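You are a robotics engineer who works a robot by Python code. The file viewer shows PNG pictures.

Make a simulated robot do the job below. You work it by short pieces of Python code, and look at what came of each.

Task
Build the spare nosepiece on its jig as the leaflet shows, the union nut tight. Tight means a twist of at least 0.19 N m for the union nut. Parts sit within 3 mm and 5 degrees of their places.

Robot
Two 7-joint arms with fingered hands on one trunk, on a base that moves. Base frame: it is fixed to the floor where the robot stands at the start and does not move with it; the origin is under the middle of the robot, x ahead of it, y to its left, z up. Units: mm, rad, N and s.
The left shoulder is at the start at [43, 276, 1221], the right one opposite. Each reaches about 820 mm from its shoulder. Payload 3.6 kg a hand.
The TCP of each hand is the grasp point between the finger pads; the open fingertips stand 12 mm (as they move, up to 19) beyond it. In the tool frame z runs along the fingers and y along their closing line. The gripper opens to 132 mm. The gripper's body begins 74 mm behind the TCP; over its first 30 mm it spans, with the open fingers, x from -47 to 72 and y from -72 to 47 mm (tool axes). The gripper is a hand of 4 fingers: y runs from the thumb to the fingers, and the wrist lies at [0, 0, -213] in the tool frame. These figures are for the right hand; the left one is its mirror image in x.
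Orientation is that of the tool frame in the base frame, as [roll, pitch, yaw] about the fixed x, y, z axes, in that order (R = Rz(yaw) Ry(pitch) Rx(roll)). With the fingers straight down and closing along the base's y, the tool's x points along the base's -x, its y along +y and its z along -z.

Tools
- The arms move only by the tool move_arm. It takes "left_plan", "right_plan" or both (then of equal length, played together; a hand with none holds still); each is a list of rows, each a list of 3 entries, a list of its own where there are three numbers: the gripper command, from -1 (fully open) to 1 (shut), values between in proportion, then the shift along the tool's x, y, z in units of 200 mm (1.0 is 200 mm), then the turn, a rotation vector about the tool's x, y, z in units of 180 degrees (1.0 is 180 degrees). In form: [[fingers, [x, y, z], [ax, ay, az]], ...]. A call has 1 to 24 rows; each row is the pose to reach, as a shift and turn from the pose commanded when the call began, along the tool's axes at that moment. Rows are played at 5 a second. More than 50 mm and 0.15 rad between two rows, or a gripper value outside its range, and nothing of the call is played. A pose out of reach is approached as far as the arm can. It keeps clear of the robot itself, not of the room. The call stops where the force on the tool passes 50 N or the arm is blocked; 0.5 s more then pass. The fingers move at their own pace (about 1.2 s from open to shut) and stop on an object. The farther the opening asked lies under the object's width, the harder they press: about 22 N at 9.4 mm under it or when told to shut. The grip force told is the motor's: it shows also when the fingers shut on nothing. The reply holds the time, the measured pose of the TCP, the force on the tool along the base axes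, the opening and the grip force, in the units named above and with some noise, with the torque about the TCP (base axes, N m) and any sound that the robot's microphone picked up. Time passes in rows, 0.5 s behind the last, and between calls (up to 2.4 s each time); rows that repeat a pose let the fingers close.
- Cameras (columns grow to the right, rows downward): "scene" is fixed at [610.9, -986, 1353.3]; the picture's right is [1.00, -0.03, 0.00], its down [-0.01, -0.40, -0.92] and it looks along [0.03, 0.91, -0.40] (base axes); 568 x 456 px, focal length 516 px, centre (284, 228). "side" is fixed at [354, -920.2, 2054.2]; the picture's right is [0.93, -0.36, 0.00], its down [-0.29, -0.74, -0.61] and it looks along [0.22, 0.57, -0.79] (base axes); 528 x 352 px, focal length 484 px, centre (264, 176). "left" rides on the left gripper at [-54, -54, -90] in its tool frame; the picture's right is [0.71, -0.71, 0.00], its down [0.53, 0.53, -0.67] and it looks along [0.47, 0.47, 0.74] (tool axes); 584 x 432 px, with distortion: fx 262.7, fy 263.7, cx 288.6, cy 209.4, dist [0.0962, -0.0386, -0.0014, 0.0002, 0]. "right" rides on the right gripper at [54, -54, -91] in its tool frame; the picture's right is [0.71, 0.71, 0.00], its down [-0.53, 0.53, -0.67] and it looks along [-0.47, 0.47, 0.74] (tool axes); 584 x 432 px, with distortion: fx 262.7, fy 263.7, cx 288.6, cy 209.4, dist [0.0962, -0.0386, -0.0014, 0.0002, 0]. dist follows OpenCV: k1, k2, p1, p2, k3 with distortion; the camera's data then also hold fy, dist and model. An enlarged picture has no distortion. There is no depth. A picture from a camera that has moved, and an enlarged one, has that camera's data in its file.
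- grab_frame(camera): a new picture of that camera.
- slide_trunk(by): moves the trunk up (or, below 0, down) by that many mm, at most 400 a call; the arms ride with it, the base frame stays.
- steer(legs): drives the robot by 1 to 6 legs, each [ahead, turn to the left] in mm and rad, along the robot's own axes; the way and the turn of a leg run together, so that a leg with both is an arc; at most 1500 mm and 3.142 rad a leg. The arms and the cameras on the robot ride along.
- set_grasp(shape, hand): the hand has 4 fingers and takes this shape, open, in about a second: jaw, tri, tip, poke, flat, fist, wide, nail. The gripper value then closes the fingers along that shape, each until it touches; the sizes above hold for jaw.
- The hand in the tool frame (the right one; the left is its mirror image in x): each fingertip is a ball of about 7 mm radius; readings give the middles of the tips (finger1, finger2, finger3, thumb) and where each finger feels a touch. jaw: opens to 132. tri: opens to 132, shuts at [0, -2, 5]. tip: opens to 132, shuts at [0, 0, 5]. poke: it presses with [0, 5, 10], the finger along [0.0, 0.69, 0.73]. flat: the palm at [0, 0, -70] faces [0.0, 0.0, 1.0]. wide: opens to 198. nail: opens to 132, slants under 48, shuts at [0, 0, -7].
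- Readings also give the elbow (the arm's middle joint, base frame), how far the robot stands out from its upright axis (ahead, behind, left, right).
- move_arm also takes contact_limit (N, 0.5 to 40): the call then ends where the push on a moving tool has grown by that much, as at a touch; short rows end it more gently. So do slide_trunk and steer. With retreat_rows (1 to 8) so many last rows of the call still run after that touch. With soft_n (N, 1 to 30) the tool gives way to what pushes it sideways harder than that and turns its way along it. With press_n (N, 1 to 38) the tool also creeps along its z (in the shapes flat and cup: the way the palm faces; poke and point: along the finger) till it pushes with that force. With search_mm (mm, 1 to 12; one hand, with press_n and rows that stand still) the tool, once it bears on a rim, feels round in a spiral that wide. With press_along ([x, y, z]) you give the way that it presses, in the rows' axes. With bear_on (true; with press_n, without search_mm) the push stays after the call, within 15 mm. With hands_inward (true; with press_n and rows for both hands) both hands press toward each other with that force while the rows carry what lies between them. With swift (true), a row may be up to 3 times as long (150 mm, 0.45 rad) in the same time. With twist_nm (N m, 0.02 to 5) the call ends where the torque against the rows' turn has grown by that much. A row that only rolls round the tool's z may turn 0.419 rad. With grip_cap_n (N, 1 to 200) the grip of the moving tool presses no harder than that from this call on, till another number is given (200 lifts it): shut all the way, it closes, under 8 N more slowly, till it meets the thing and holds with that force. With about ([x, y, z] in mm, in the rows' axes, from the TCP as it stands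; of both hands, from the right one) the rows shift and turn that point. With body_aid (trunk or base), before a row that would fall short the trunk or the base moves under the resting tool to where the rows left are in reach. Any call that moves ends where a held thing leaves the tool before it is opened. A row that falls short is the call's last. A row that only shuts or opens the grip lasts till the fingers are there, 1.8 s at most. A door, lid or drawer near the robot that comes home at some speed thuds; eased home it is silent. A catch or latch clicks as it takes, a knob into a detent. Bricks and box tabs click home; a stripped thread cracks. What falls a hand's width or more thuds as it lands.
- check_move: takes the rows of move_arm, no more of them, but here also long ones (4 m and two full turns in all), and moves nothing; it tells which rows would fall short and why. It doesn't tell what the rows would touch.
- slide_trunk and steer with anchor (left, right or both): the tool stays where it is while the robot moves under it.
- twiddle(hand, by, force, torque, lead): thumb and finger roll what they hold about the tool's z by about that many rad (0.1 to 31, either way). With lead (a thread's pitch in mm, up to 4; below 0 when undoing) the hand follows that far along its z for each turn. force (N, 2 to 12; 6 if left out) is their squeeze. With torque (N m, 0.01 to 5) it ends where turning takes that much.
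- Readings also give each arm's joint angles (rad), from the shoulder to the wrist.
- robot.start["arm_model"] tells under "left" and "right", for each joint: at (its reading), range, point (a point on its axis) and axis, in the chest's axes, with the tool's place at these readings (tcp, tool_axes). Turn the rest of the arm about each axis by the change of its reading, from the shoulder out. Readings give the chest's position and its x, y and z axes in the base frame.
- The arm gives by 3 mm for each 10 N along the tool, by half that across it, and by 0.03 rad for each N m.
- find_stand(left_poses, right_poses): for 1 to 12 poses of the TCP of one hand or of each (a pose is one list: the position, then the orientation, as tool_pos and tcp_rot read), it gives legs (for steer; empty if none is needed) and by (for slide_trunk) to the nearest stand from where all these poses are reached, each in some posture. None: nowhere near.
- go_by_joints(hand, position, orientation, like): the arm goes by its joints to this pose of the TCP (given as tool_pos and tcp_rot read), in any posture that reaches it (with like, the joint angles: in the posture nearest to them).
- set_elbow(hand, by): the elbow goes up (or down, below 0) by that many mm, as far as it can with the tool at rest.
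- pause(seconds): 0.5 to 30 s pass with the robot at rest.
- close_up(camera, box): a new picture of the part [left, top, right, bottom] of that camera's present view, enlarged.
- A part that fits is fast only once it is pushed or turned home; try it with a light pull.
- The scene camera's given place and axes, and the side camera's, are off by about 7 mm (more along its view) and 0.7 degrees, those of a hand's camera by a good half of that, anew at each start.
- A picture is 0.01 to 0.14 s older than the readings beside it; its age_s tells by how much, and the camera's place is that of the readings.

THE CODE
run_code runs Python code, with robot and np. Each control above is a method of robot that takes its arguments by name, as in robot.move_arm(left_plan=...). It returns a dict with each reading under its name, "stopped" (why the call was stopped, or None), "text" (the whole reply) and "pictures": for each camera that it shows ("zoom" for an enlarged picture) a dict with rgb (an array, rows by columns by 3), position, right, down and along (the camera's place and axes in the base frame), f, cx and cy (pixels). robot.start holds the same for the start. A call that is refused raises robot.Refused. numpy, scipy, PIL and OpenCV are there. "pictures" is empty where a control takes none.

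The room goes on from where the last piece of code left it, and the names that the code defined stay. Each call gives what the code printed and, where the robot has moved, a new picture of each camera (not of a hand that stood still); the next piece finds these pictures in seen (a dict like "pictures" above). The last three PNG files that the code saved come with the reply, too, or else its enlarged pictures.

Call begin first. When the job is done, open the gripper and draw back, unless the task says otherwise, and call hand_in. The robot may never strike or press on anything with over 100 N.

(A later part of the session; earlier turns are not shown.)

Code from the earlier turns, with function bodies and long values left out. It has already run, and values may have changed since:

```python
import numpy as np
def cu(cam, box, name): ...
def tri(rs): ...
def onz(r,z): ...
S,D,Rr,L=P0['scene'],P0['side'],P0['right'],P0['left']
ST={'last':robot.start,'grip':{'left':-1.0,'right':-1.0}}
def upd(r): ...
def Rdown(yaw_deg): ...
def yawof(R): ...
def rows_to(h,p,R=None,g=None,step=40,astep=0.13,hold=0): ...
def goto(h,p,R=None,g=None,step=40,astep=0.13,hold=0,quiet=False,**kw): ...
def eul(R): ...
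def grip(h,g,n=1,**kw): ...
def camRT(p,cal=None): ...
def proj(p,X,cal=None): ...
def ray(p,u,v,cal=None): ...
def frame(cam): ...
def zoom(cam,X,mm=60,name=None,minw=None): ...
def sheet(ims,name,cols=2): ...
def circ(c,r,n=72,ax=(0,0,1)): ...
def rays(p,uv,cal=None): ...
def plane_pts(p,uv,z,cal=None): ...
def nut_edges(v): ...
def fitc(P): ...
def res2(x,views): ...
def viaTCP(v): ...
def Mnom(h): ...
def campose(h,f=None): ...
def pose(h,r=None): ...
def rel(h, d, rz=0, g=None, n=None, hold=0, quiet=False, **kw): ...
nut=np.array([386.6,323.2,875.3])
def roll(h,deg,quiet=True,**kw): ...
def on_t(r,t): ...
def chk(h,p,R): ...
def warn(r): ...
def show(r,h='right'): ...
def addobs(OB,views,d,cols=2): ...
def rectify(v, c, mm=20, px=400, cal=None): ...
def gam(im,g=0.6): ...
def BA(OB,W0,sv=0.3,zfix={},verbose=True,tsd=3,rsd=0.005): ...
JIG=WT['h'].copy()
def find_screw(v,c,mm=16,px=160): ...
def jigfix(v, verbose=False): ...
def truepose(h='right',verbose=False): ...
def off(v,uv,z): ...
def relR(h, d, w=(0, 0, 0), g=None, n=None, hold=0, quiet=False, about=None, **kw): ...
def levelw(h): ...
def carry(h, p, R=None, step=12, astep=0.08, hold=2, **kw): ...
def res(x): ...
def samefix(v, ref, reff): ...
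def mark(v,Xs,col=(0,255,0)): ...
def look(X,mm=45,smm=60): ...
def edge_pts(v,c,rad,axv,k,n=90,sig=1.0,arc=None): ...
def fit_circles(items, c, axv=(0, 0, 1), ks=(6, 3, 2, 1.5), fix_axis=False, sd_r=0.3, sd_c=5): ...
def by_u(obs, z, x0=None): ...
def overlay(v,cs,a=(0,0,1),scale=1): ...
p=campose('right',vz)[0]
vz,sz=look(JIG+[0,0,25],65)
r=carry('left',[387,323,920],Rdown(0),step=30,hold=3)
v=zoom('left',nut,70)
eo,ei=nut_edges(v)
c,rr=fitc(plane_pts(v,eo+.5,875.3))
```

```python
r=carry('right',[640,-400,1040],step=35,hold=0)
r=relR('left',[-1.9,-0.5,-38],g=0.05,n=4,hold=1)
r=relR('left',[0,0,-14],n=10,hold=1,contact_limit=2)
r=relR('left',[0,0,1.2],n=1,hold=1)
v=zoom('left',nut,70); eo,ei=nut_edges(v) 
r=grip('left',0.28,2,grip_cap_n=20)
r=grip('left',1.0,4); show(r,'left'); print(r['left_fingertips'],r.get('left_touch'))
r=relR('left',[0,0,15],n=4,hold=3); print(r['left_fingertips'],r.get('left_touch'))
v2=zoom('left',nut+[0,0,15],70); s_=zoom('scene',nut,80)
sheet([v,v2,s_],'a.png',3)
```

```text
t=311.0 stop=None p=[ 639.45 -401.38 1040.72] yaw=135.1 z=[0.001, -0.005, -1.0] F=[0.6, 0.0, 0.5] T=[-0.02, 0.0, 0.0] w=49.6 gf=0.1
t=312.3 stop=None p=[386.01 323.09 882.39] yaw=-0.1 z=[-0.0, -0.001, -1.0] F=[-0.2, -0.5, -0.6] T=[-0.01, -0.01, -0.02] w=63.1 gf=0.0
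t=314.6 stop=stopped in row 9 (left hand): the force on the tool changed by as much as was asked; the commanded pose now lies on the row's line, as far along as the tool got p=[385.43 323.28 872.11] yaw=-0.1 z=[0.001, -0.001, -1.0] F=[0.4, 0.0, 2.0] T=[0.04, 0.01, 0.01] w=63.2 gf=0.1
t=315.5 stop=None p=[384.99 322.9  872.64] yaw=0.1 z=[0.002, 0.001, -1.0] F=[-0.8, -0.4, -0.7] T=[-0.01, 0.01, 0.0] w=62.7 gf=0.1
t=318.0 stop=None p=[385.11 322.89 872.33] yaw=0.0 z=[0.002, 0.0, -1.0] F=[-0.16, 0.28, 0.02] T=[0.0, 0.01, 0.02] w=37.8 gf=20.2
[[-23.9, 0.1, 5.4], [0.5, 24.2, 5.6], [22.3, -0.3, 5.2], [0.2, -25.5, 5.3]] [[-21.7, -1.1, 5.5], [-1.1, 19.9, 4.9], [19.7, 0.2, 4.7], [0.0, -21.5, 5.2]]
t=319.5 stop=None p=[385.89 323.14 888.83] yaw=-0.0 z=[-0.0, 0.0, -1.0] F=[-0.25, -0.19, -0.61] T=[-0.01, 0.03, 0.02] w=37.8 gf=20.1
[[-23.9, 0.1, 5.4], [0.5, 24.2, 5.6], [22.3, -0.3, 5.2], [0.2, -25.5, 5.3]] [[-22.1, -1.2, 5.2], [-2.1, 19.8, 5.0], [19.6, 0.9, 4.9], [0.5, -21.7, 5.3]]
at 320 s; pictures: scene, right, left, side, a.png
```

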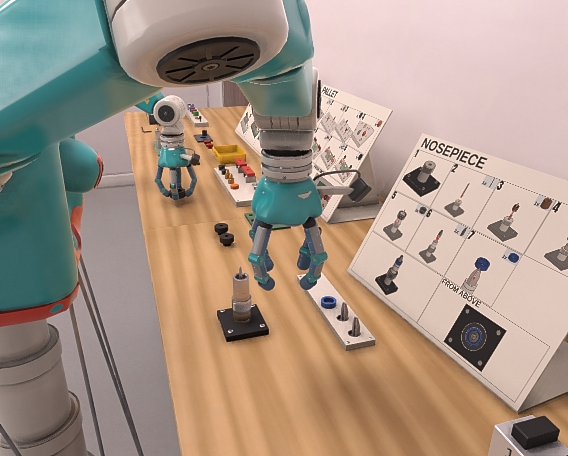

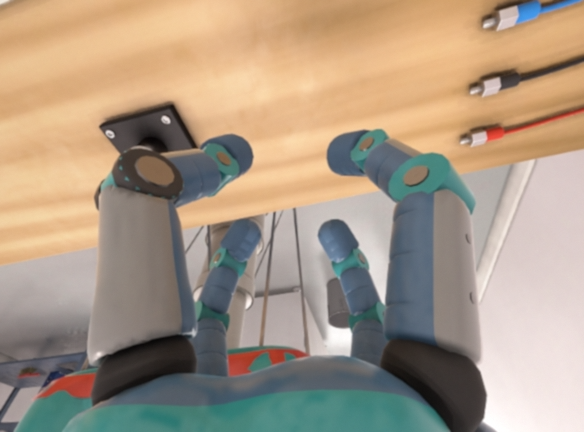

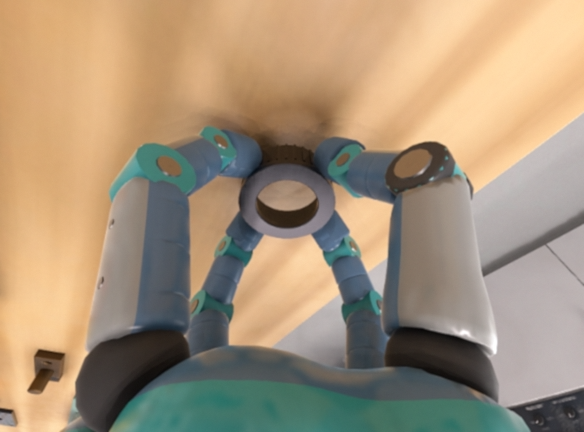

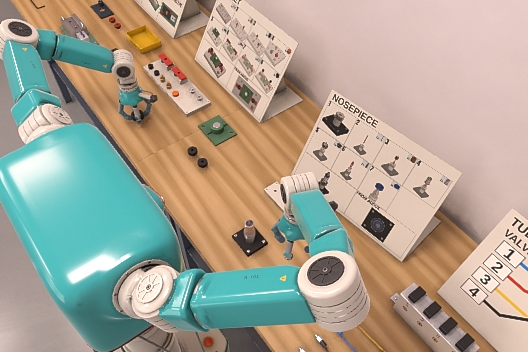

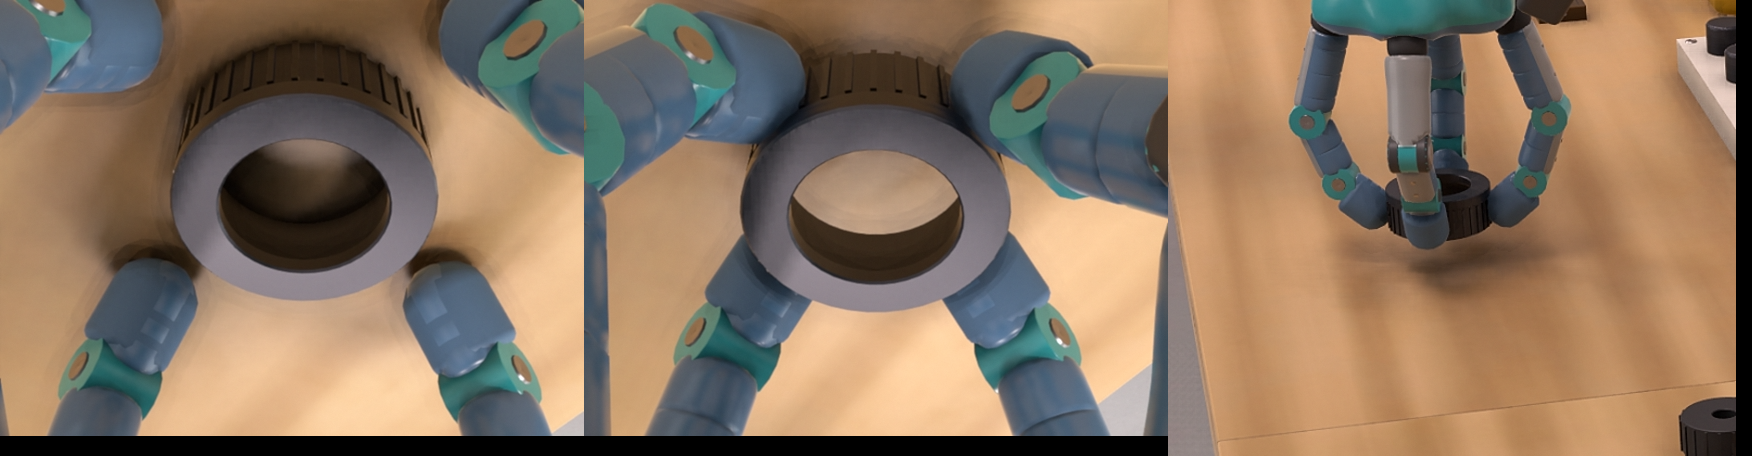

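```python
for p in [(425,130,889),(477,-54,889),(540,-100,889)]: print(chk('left',p,Rdown(0)))
ok=True
for p in [(425,130,889),(477,-54,889),(540,-100,889)]:
    r=carry('left',p,Rdown(0),step=15,hold=0); print(r['left_elbow'],r.get('left_touch'))
    if r['stopped'] or 'out of reach' in r['text']: ok=False;break
```

```text
every row is in reach
every row is in reach
every row is in reach
t=324.0 stop=None p=[425.91 129.9  887.26] yaw=0.1 z=[-0.0, 0.001, -1.0] F=[0.2, 0.6, -0.7] T=[0.0, -0.01, 0.03] w=37.8 gf=20.0
[225.6, 322.8, 1184.2] [[-22.0, -1.5, 4.8], [-0.6, 20.3, 4.4], [20.5, 1.0, 4.9], [0.8, -21.4, 5.0]]
t=328.5 stop=None p=[475.75 -53.01 890.61] yaw=0.0 z=[0.001, -0.001, -1.0] F=[0.2, 0.1, -1.3] T=[0.02, -0.01, 0.02] w=38.0 gf=20.9
[381.5, 219.0, 1099.2] [[-22.1, -1.4, 5.6], [-0.5, 20.3, 5.6], [19.6, 1.0, 5.1], [0.9, -21.3, 4.6]]
t=330.6 stop=None p=[540.27 -98.84 887.33] yaw=-0.1 z=[0.0, -0.001, -1.0] F=[0.1, 0.9, -0.6] T=[-0.01, 0.01, 0.01] w=37.7 gf=20.0
[421.9, 166.0, 1102.3] [[-22.4, -0.5, 4.8], [-0.4, 19.1, 4.3], [20.1, 1.3, 5.3], [0.7, -21.7, 5.4]]
at 331 s; pictures: scene, left, side
```

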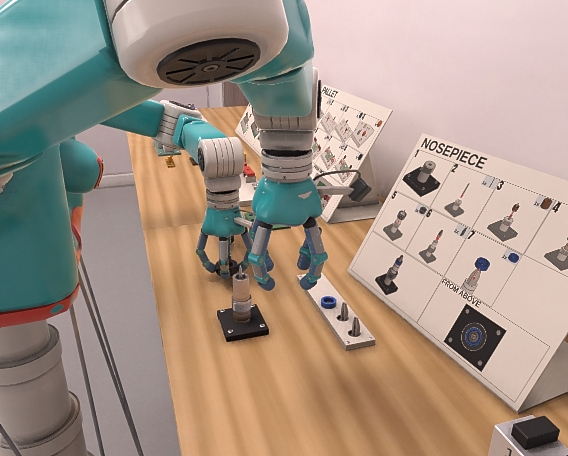

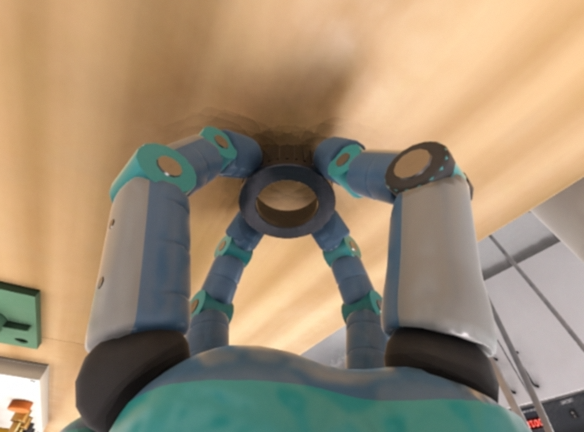

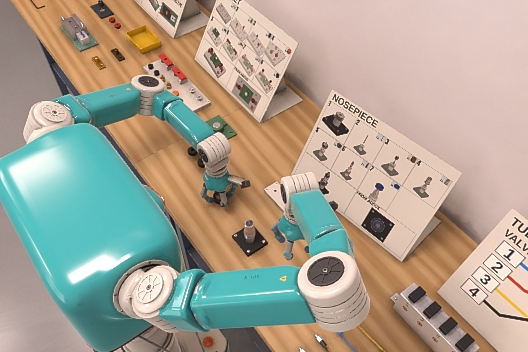

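```python
r=relR('left',[0,0,-20],n=16,hold=1,contact_limit=2)
r=relR('left',[0,0,0.6],n=1,quiet=True)
r=grip('left',0.1,4); show(r,'left')
r=relR('left',[0,0,60],n=4,hold=2)
v=zoom('left',[540,-100,875],70); eo,ei=nut_edges(v); c,rr=fitc(plane_pts(v,eo+.5,875.3)); print(c,rr); nut=np.r_[c,875.5]
r=carry('left',[480,60,1020],Rdown(0),step=35,hold=0)
r=carry('left',[450,200,1060],Rdown(0),step=35,hold=0); print(r['left_elbow'])
r=carry('right',[600,-250,1060],step=35,hold=0)
r=carry('right',[nut[0],nut[1],1020],Rdown(135),step=35,hold=0)
r=grip('right',0.05,1)
r=carry('right',[nut[0],nut[1],915],Rdown(135),step=30,hold=3); print(r['right_elbow'],r['right_joint angles'])
v=zoom('right',nut,70); sheet([overlay(v,[(nut,20.7)])],'a.png')
```

```text
t=334.1 stop=stopped in row 15 (left hand): the force on the tool changed by as much as was asked; the commanded pose now lies on the row's line, as far along as the tool got p=[ 539.86 -100.63  872.67] yaw=0.0 z=[-0.0, 0.001, -1.0] F=[0.9, -0.3, 0.0] T=[0.0, -0.01, -0.03] w=38.3 gf=20.0
t=336.7 stop=None p=[ 539.43 -100.89  873.  ] yaw=0.0 z=[-0.0, 0.002, -1.0] F=[-0.02, 0.0, 0.46] T=[0.01, 0.04, -0.01] w=59.8 gf=0.1
t=338.4 stop=None p=[ 539.62 -101.74  932.38] yaw=-0.0 z=[0.0, 0.002, -1.0] F=[-0.05, -0.16, 0.32] T=[-0.02, 0.03, -0.05] w=60.2 gf=0.0
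[ 539.99 -101.92] 20.69663270395223
t=340.5 stop=None p=[ 482.06   59.2  1020.35] yaw=-0.1 z=[0.001, -0.002, -1.0] F=[-0.7, -0.4, -0.3] T=[0.01, 0.0, 0.02] w=60.2 gf=0.1
t=342.4 stop=None p=[ 449.13  201.49 1061.28] yaw=0.0 z=[-0.001, -0.001, -1.0] F=[-0.3, 0.6, 0.9] T=[-0.03, -0.01, 0.01] w=60.2 gf=0.1
[188.6, 321.6, 1252.0]
t=344.2 stop=None p=[ 598.61 -251.01 1058.98] yaw=135.2 z=[0.002, -0.006, -1.0] F=[-0.4, -0.1, 0.6] T=[0.0, -0.02, 0.02] w=49.6 gf=0.0
t=346.3 stop=None p=[ 541.14  -99.93 1019.01] yaw=135.2 z=[-0.0, 0.001, -1.0] F=[0.2, -0.5, 0.6] T=[0.0, -0.02, 0.01] w=49.6 gf=0.1
t=348.8 stop=None p=[ 540.42 -103.03  916.43] yaw=134.7 z=[-0.0, -0.001, -1.0] F=[-0.15, -0.54, -0.14] T=[0.02, 0.0, 0.0] w=63.1 gf=0.0
[584.9, -348.2, 1279.8] [1.85, 0.152, -1.824, 1.506, -1.283, 1.007, 1.084]
at 349 s; pictures: scene, right, left, side, a.png
```

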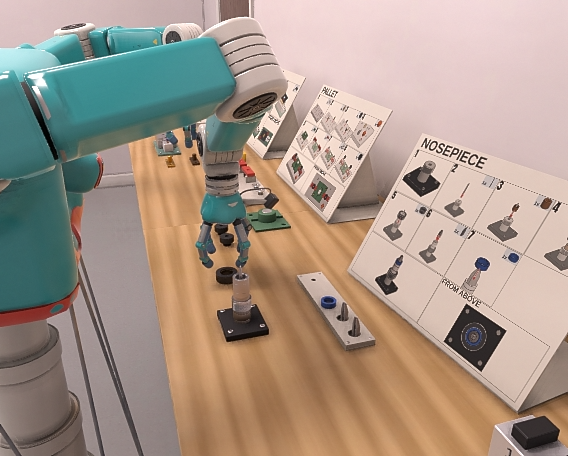

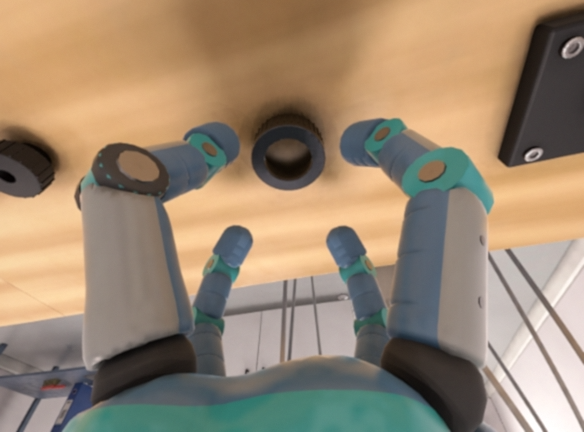

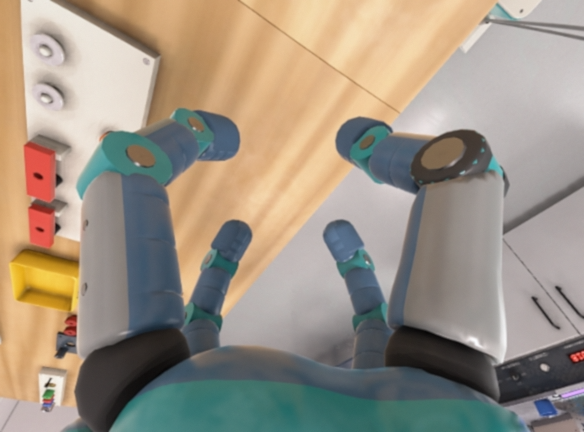

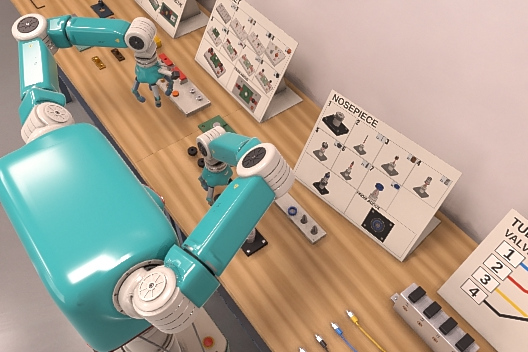

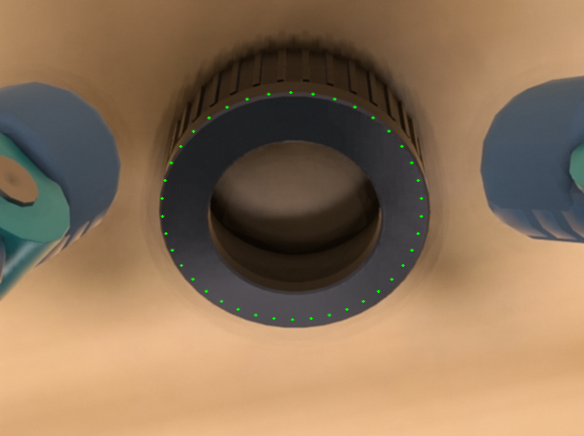

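```python
c,a,ims=fit_circles([(v,20.7,0,None),(v,13.75,0,None)],nut+[-0.8,-0.5,0],fix_axis=True,ks=(8,4,2),sd_r=0.02,sd_c=2)
d=c-campose('right',v)[0]; print(d)
r=relR('right',[d[0],d[1],-33],levelw('right')*0.7,n=4,hold=1)
r=relR('right',[0,0,-14],n=10,hold=1,contact_limit=2)
r=relR('right',[0,0,1.3],n=1,hold=1)
v=zoom('right',nut,70)
c,a,ims=fit_circles([(v,20.7,0,None),(v,13.75,0,None)],np.r_[campose('right',v)[0][:2],875.5],fix_axis=True,ks=(12,8,4,2),sd_r=0.02,sd_c=2); print(c-campose('right',v)[0])
r=grip('right',0.28,2,grip_cap_n=18)
r=grip('right',1.0,4); show(r); print(r['right_fingertips'],r.get('right_touch'))
r=relR('right',[0,0,15],n=4,hold=3); print(r['right_fingertips'],r.get('right_touch'))
v2=zoom('right',nut+[0,0,15],70)
sheet([ims[0],v2],'a.png')
```

```text
centre [ 539.75 -102.37  876.5 ] off jig [-34.66 154.5 ] tilt deg [0. 0.] radii [13.75 21.44] med px 0.15
[ -0.67   0.66 -39.93]
t=350.0 stop=None p=[ 540.32 -102.33  882.45] yaw=134.7 z=[0.001, -0.0, -1.0] F=[0.3, 0.5, 0.3] T=[0.03, -0.01, -0.02] w=63.1 gf=0.0
t=352.1 stop=stopped in row 8 (right hand): the force on the tool changed by as much as was asked; the commanded pose now lies on the row's line, as far along as the tool got p=[ 540.3  -104.3   872.99] yaw=134.7 z=[0.002, -0.001, -1.0] F=[0.7, 0.7, 1.7] T=[-0.03, -0.02, 0.01] w=63.2 gf=0.1
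t=352.7 stop=None p=[ 540.29 -103.76  873.28] yaw=134.8 z=[0.0, -0.0, -1.0] F=[0.2, -0.5, -0.1] T=[-0.02, -0.02, -0.02] w=63.4 gf=0.1
centre [ 540.72 -103.43  878.43] off jig [-33.69 153.45] tilt deg [-0.  0.] radii [13.42 20.7 ] med px 0.34
[0.44 0.34 5.16]
t=355.6 stop=None p=[ 540.86 -101.61  874.1 ] yaw=134.7 z=[0.0, -0.001, -1.0] F=[-0.1, 0.03, -0.01] T=[-0.02, -0.02, -0.04] w=38.2 gf=17.7
[[23.4, -0.5, 3.6], [-0.3, 23.9, 5.5], [-24.2, -0.2, 5.1], [0.7, -24.3, 5.4]] [[19.3, 0.5, 3.8], [0.3, 19.8, 4.9], [-20.1, -0.3, 4.0], [-0.3, -21.1, 3.5]]
t=357.1 stop=None p=[ 540.05 -103.48  888.6 ] yaw=134.7 z=[-0.0, -0.001, -1.0] F=[0.15, -0.04, -0.7] T=[0.01, -0.01, -0.03] w=38.2 gf=18.3
[[23.4, -0.5, 3.6], [-0.3, 23.9, 5.5], [-24.2, -0.2, 5.1], [0.7, -24.3, 5.4]] [[19.9, 0.6, 4.3], [0.3, 19.5, 5.2], [-19.5, -0.5, 4.0], [-0.8, -20.7, 3.9]]
at 357 s; pictures: scene, right, side, a.png
```

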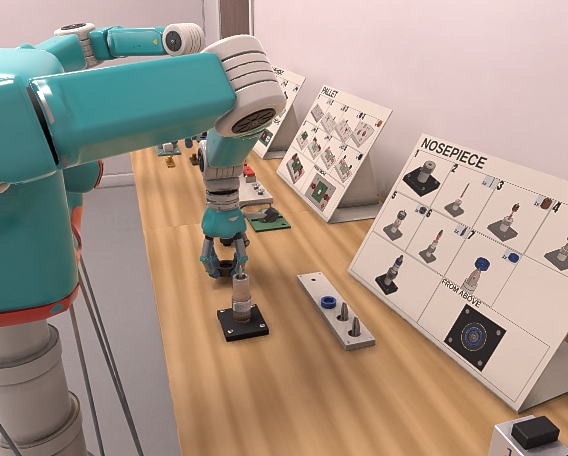

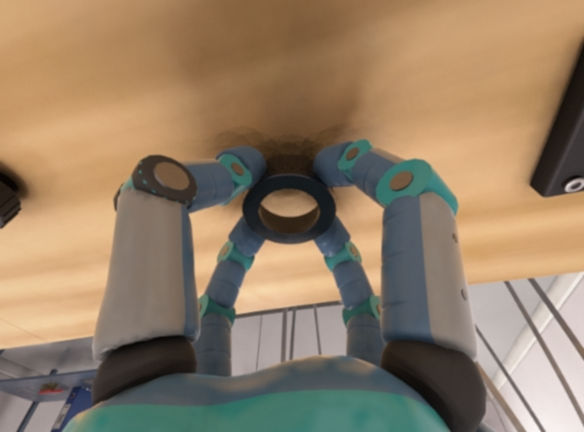

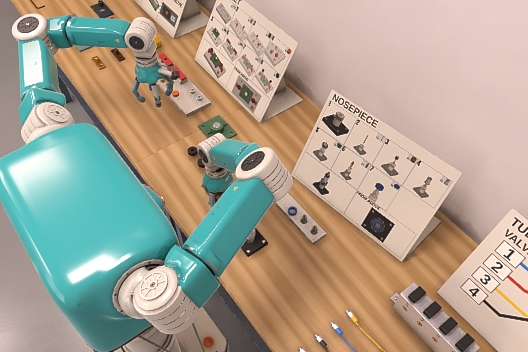

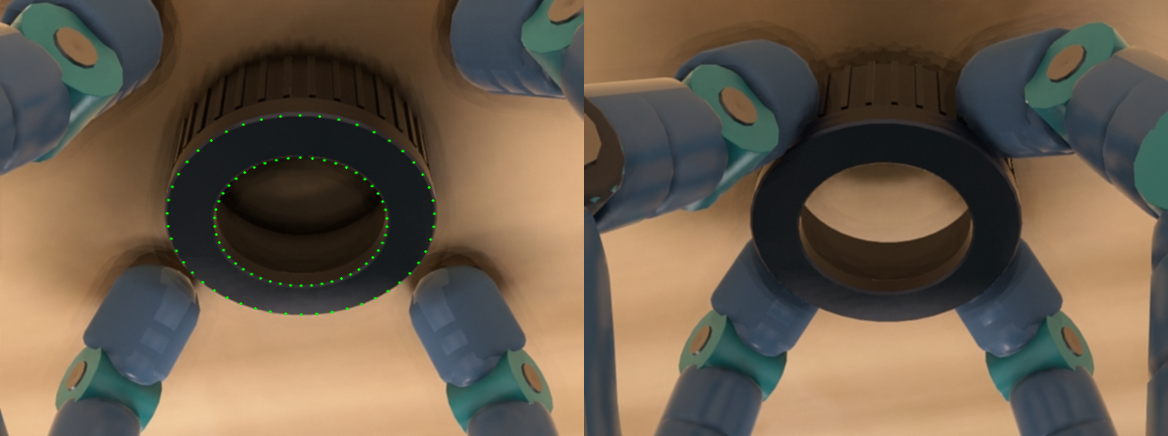

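```python
r=carry('right',[552,-160,900],step=15,hold=0)
if not r['stopped']: r=carry('right',[556,-175,995],step=15,hold=0)
if not r['stopped']: r=carry('right',[JIG[0],JIG[1],995],Rdown(135),step=15)
vz,sz=look(JIG+[0,0,85],65)
p=campose('right',vz)[0]; print(p)
c,a,ims=fit_circles([(vz,20.7,0,None),(vz,13.6,0,None),(sz,20.7,0,None),(sz,13.6,0,None)],p+[0,0,4],ks=(10,6,3,2,1.5),sd_r=0.15)
sheet([gam(i) for i in ims],'a.png')
```

```text
t=358.6 stop=None p=[ 552.42 -158.05  901.32] yaw=134.8 z=[-0.002, 0.001, -1.0] F=[-0.4, 0.1, -1.2] T=[0.0, 0.0, 0.01] w=38.0 gf=17.8
t=361.1 stop=None p=[ 555.29 -175.68  996.44] yaw=134.8 z=[-0.002, -0.0, -1.0] F=[-0.4, 0.3, -1.0] T=[0.0, -0.01, 0.01] w=38.4 gf=18.0
t=363.8 stop=None p=[ 575.51 -256.63  994.25] yaw=135.1 z=[0.001, 0.0, -1.0] F=[0.2, -0.21, -1.09] T=[-0.03, 0.0, 0.0] w=38.1 gf=17.9
screws 3 rms 0.46 shift [-0.8  -0.04 -0.89]
[ 574.71 -256.69  993.37]
centre [ 574.27 -256.82  998.29] off jig [-0.14  0.05] tilt deg [0.41 0.38] radii [13.61 21.21] med px 0.16
at 364 s; pictures: scene, right, side, a.png
```

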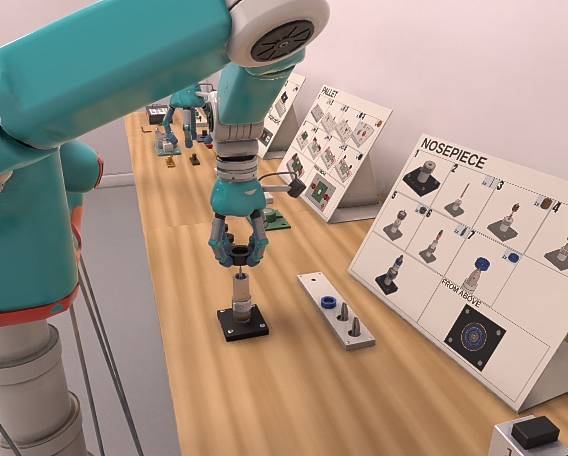

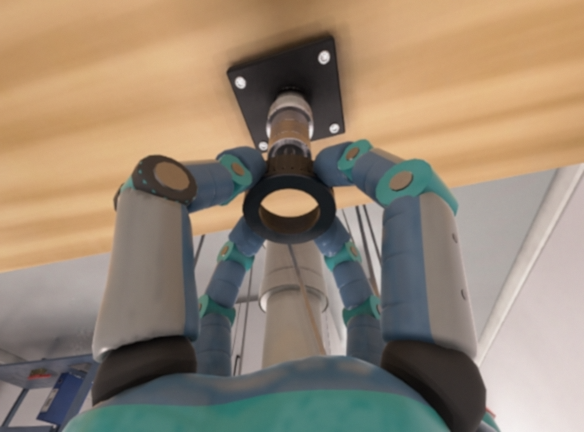

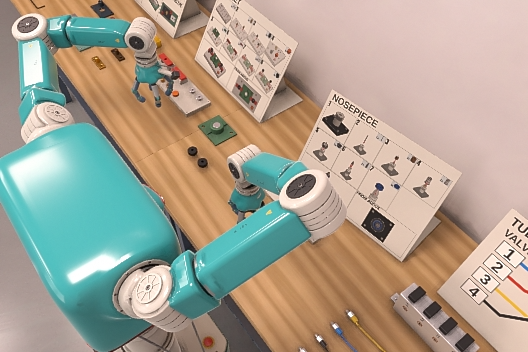

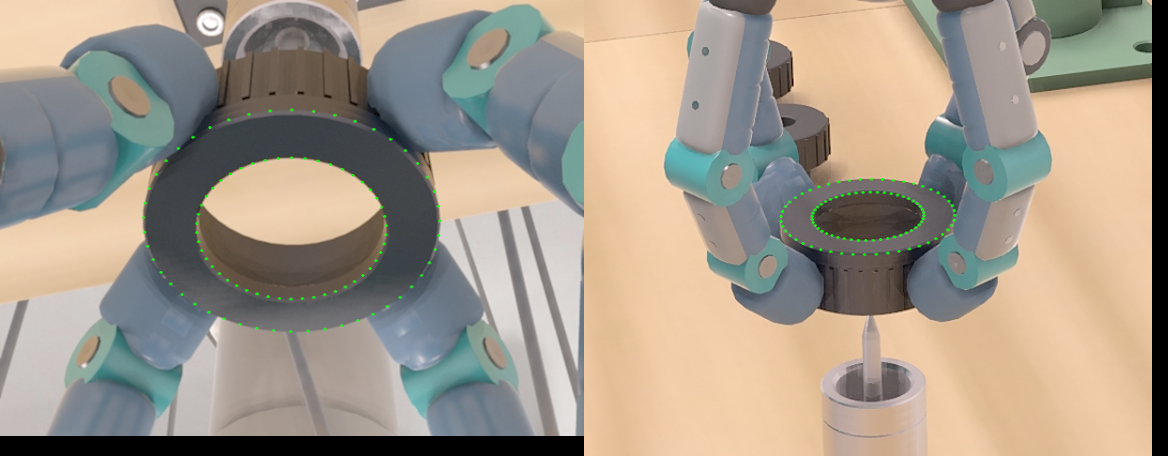

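```python
r=relR('right',[0,0,-39],[0.004,-0.004,0],n=13,hold=2,contact_limit=2)
vz,sz=look(JIG+[0,0,45],65)
p=campose('right',vz)[0]; print(p)
c,a,ims=fit_circles([(vz,21.2,0,None),(vz,13.6,0,None),(sz,21.2,0,None),(sz,13.6,0,None)],p+[-0.4,-0.1,4.9],ks=(4,3,2,1.5),sd_r=0.15)
sheet([gam(i) for i in ims],'a.png')
```

```text
t=367.3 stop=None p=[ 574.57 -257.55  953.86] yaw=135.2 z=[0.005, 0.007, -1.0] F=[-0.09, 0.2, -0.8] T=[-0.04, 0.02, 0.03] w=37.8 gf=17.6
screws 2 rms 0.51 shift [-0.04  1.06 -1.06]
[ 574.54 -256.43  952.79]
centre [ 574.15 -256.67  957.71] off jig [-0.27  0.2 ] tilt deg [-0.11 -0.36] radii [13.63 21.15] med px 0.22
at 367 s; pictures: scene, right, side, a.png
```

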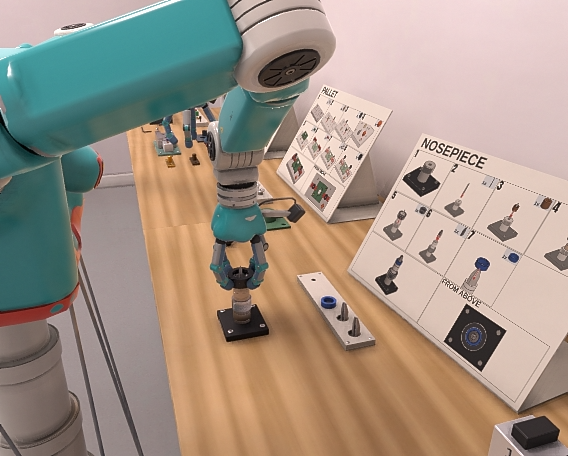

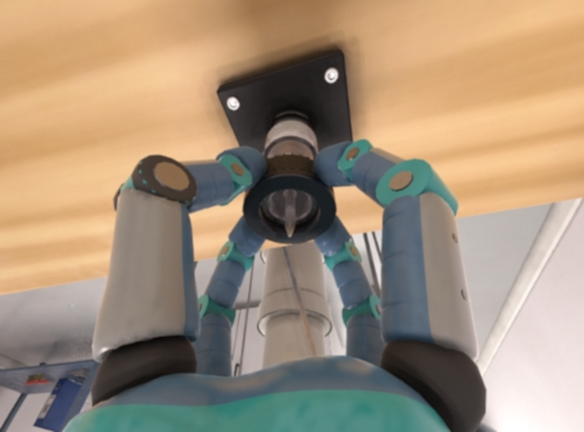

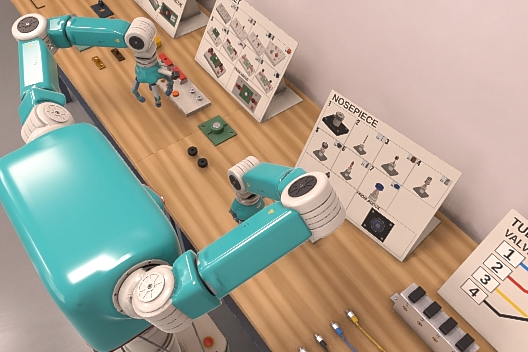

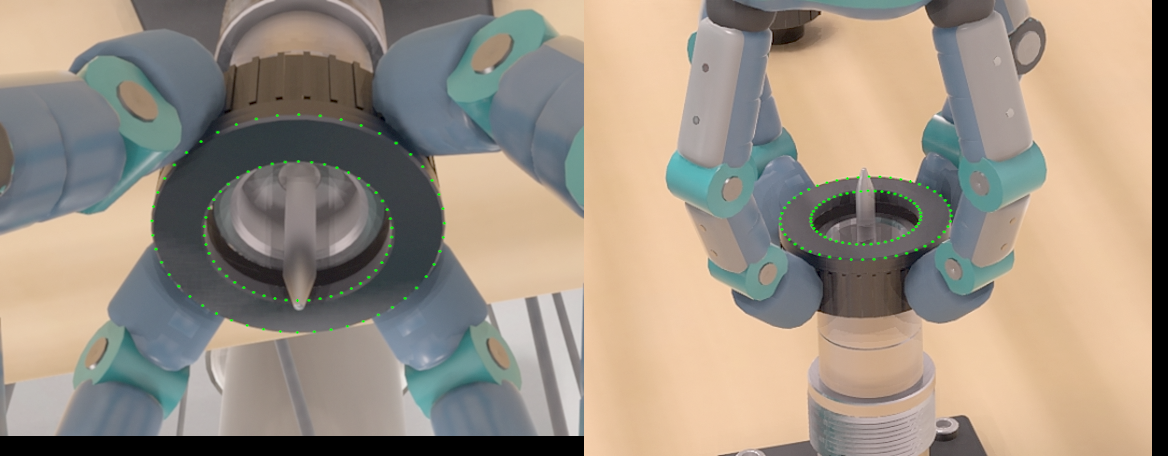

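```python
r=relR('right',[0.2,-0.1,-22],n=16,hold=1,contact_limit=2.5)
if not r['stopped']: r=relR('right',[0,0,-16],n=20,hold=1,contact_limit=2.5)
def nutlook(show_=True,ks=(6,3,2,1.5),dz=4.9):
    vz,sz=look(JIG+[0,0,12],65)
    p=campose('right',vz)[0]; print('tcp',p)
    c,a,ims=fit_circles([(vz,21.2,0,(-0.5,1)),(vz,13.6,0,(-0.2,1)),(sz,21.2,0,(-0.5,1)),(sz,13.6,0,(-0.2,1))],np.r_[JIG[:2],p[2]+dz],ks=ks,sd_r=0.05)
    sheet([gam(i) for i in ims],'a.png'); return c,a
c,a=nutlook()
```

```text
t=371.2 stop=None p=[ 574.46 -255.37  932.25] yaw=135.1 z=[0.003, 0.005, -1.0] F=[0.2, -0.1, -0.1] T=[-0.01, -0.02, -0.03] w=37.8 gf=17.7
t=375.3 stop=stopped in row 18 (right hand): the force on the tool changed by as much as was asked; the commanded pose now lies on the row's line, as far along as the tool got p=[ 573.96 -257.97  918.81] yaw=135.2 z=[0.001, 0.006, -1.0] F=[1.2, 0.0, -0.4] T=[0.02, 0.0, 0.02] w=37.8 gf=17.9
screws 0 rms None shift [0. 0. 0.]
tcp [ 573.96 -257.97  918.81]
centre [ 574.51 -258.16  924.28] off jig [ 0.1  -1.29] tilt deg [-1.24  0.09] radii [13.55 21.06] med px 0.21
at 375 s; pictures: scene, right, side, a.png
```

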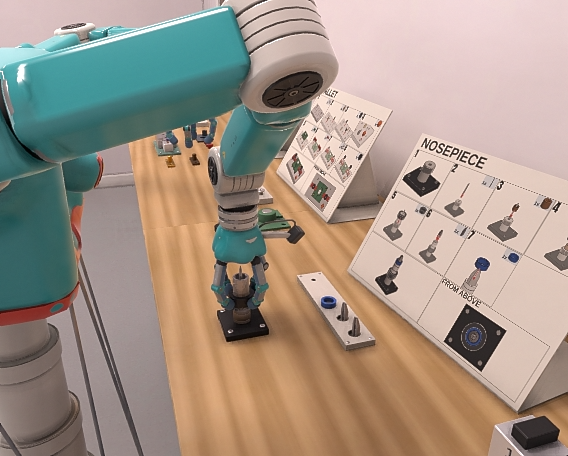

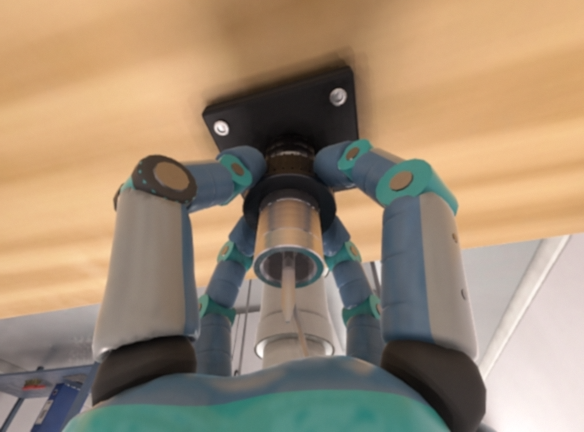

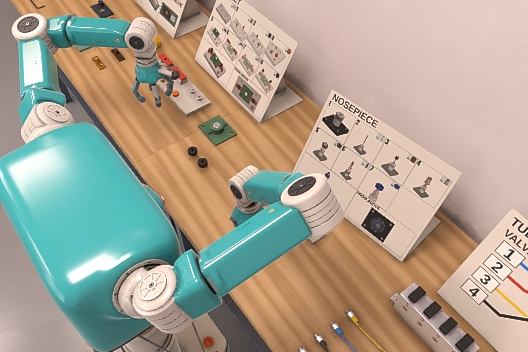

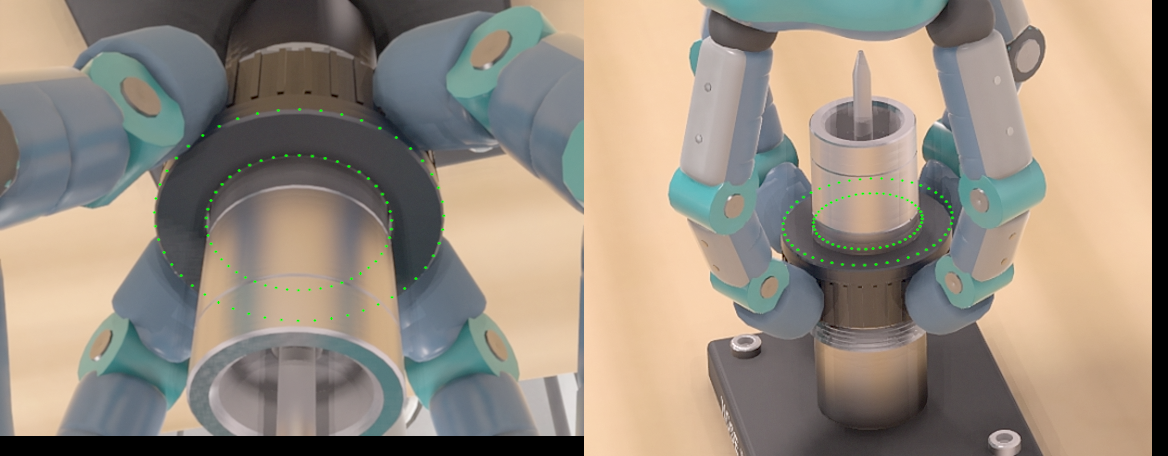

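```python
def screw(a,step=0.2,lead=0,hold=0,**kw):
    n=int(np.ceil(abs(a)/step)); g=float(ST['grip']['right'])
    rows=[[g,[0,0,lead*a*(i+1)/n/(2*np.pi)/200],[0,0,a*(i+1)/n/np.pi]] for i in range(n)]
    r=upd(robot.move_arm(right_plan=rows+[rows[-1]]*hold,**kw)); show(r); print('   allow',r.get("right joints allow a turn about the tool's z of"),'elbow',r['right_elbow'],'z read',r['right_tool_pos'][2]); return r
r=screw(-1.3,press_n=2,twist_nm=0.08)
print(r['text'].split('chest axes')[1])
r=screw(-1.3,press_n=2,twist_nm=0.08)
sz=zoom('scene',JIG+[0,0,12],60); vz=zoom('right',JIG+[0,0,12],65); sheet([gam(vz['rgb']),gam(sz['rgb'])],'a.png')
```

```text
t=376.1 stop=stopped in row 2 (right hand): the torque grew by the amount asked; the commanded pose is now the measured one p=[ 575.29 -256.65  918.29] yaw=140.4 z=[0.001, 0.002, -1.0] F=[1.0, -0.1, -1.0] T=[-0.06, -0.05, 0.05] w=37.7 gf=17.8
   allow [1.92, -4.014] elbow [626.8, -478.3, 1310.8] z read 919.4
: [[0.9617, 0.2739, -0.0142], [-0.2739, 0.9618, 0.0], [0.0137, 0.0039, 0.9999]]
stopped in row 2 (right hand): the torque grew by the amount asked; the commanded pose is now the measured one
t=377.0 stop=stopped in row 2 (right hand): the torque grew by the amount asked; the commanded pose is now the measured one p=[ 573.41 -255.46  919.12] yaw=146.2 z=[-0.001, 0.003, -1.0] F=[-2.3, 4.4, -1.1] T=[-0.02, -0.02, 0.04] w=38.0 gf=17.7
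   allow [2.094, -3.84] elbow [625.8, -481.7, 1308.2] z read 917.4
at 377 s; pictures: scene, right, side, a.png
```

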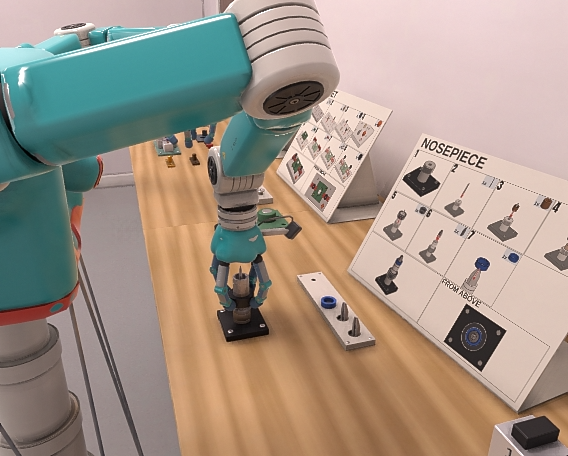

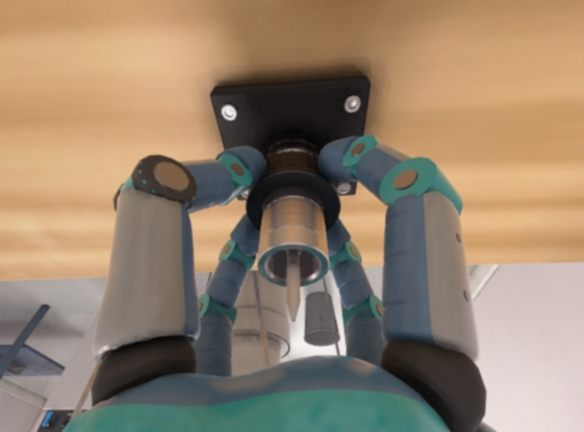

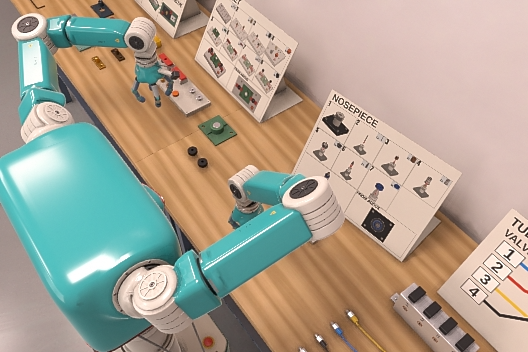

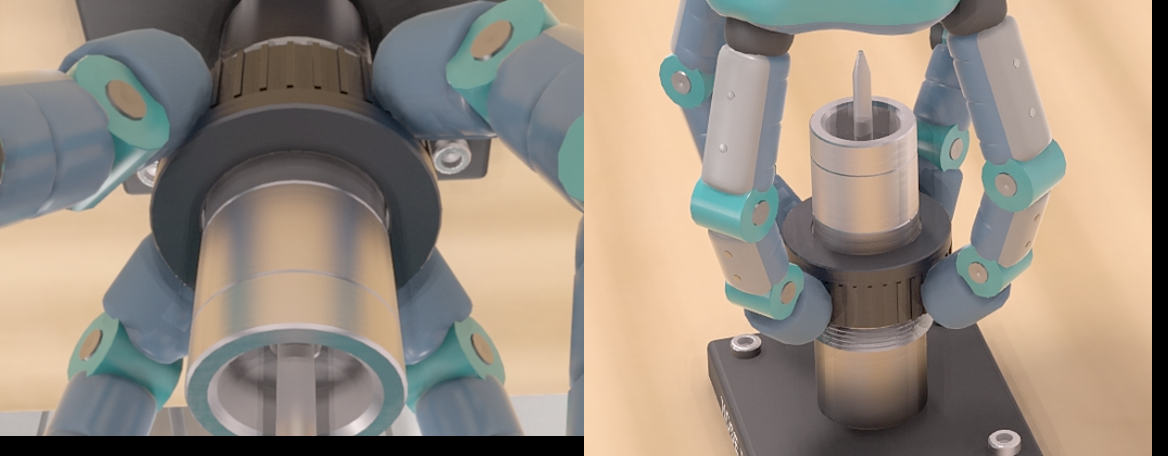

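```python
def force(h='right',t=0.8):
    r=upd(robot.pause(seconds=t)); return np.array(r.get(h+'_mean force',r[h+'_contact_force'])),np.array(r[h+'_torque'])
def relieve(k=0.22,tol=0.8,it=4,fz=None):
    for i in range(it):
        F,T=force(); 
        dz=0 if fz is None else np.clip((F[2]-fz)*0.3,-1,1)
        print('  F',F,'T',T)
        if np.linalg.norm(F[:2])<tol and abs(dz)<0.25: break
        d=np.r_[np.clip(F[:2]*k,-1.2,1.2),dz]; relR('right',d,n=1,quiet=True)
    return F,T
relieve()
for i in range(3):
    r=relR('right',[0,0,0.6],n=1,quiet=True); print('up',force())
```

```text
F [-2.45  3.34 -0.49] T [-0.05 -0.08  0.03]
  F [-1.08  2.3  -0.11] T [-0.03 -0.07 -0.02]
  F [-2.17 -0.2  -0.84] T [-0.03  0.    0.07]
  F [ 0.48 -1.16 -0.3 ] T [0.01 0.03 0.  ]
up (array([ 0.86, -1.03,  0.18]), array([0.01, 0.05, 0.01]))
up (array([ 1.  , -1.1 , -0.17]), array([0.  , 0.02, 0.03]))
up (array([-1.54, -0.66, -3.2 ]), array([-0.01,  0.02,  0.04]))
at 388 s; pictures: scene, side
```

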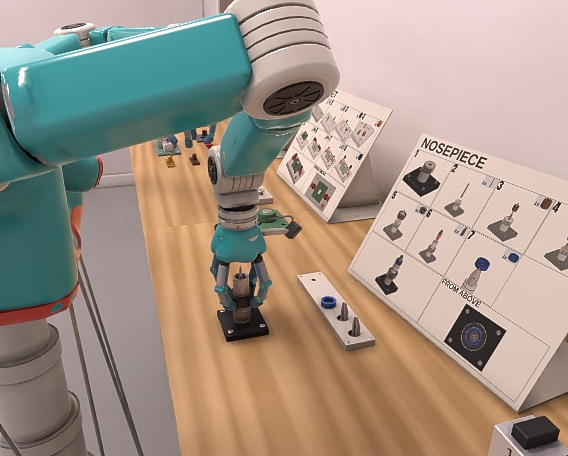

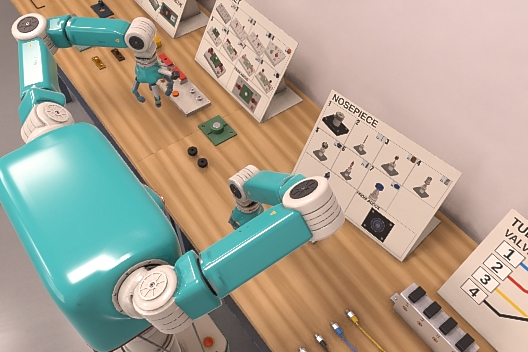

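```python
r=relR('right',[0,0,-1.6],n=2,quiet=True); print(force())
s0=zoom('scene',JIG+[0,0,12],60)
r=screw(1.9,step=0.15,press_n=2,twist_nm=0.15)
print(force())
s1=zoom('scene',JIG+[0,0,12],60); sheet([gam(s0['rgb']),gam(s1['rgb'])],'a.png')
```

```text
(array([-2.46, -1.08,  0.83]), array([0.  , 0.06, 0.04]))
t=392.7 stop=None p=[ 575.24 -256.81  918.03] yaw=36.8 z=[0.007, 0.006, -1.0] F=[4.8, 2.6, 1.9] T=[0.02, -0.06, 0.06] w=37.1 gf=18.2
   allow [0.175, -5.76] elbow [626.9, -481.8, 1309.2] z read 918.5
(array([4.45, 1.8 , 1.6 ]), array([ 0.01, -0.08,  0.07]))
at 393 s; pictures: scene, right, side, a.png
```

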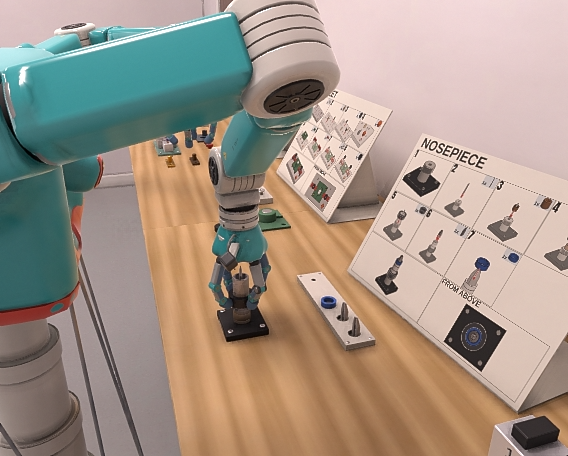

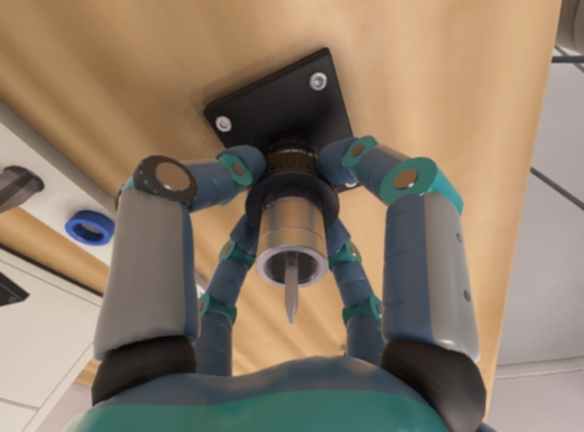

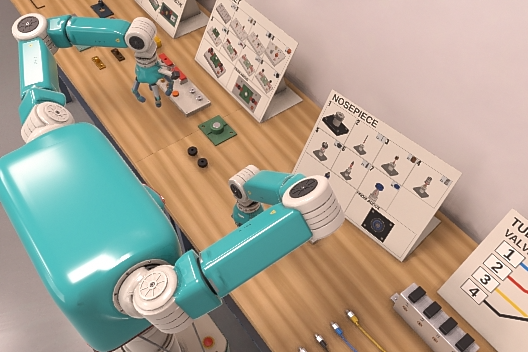

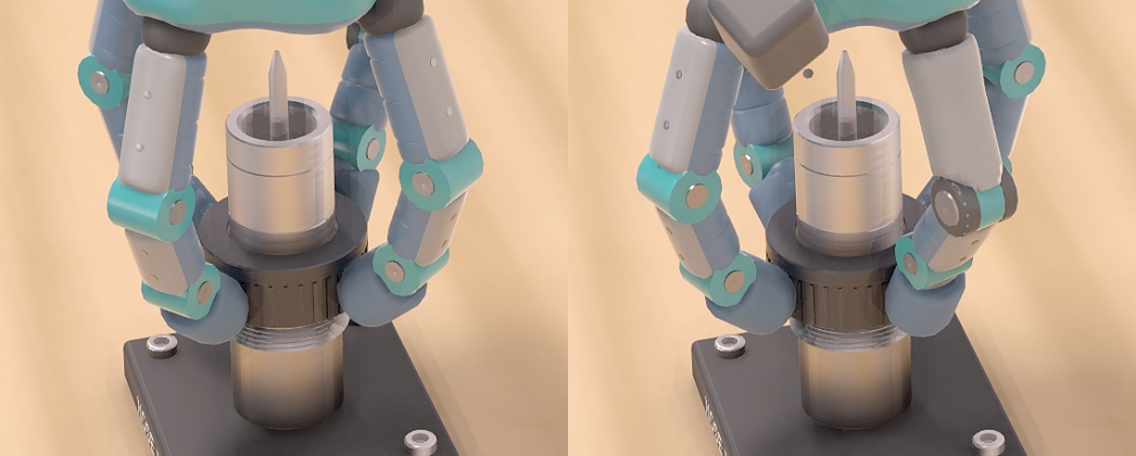

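```python
r=relR('right',[0.6,0.3,0.3],n=1,quiet=True)
r=grip('right',0.12,3); show(r)
def sleeve_off():
    v=zoom('right',JIG+[0,0,50],45); p,R=campose('right',v); return v,p,R
vs=[sleeve_off()]
for a in (90,90,90):
    r=roll('right',a); robot.pause(seconds=0.5); vs.append(sleeve_off())
show(r); print(r["right joints allow a turn about the tool's z of"],r['right_elbow'])
sheet([overlay(v,[(np.r_[p[:2],952.7],12.8)]) for v,p,R in vs],'a.png')
```

```text
t=396.1 stop=None p=[ 575.08 -257.08  917.69] yaw=36.8 z=[0.007, 0.004, -1.0] F=[0.5, -0.08, 0.1] T=[-0.01, 0.01, 0.02] w=58.0 gf=0.0
t=402.0 stop=None p=[ 573.65 -255.44  916.87] yaw=-53.0 z=[-0.0, 0.001, -1.0] F=[-0.1, 0.3, 0.3] T=[0.01, -0.03, 0.03] w=58.0 gf=0.1
[4.887, -1.047] [632.6, -490.0, 1290.5]
at 403 s; pictures: scene, right, side, a.png
```

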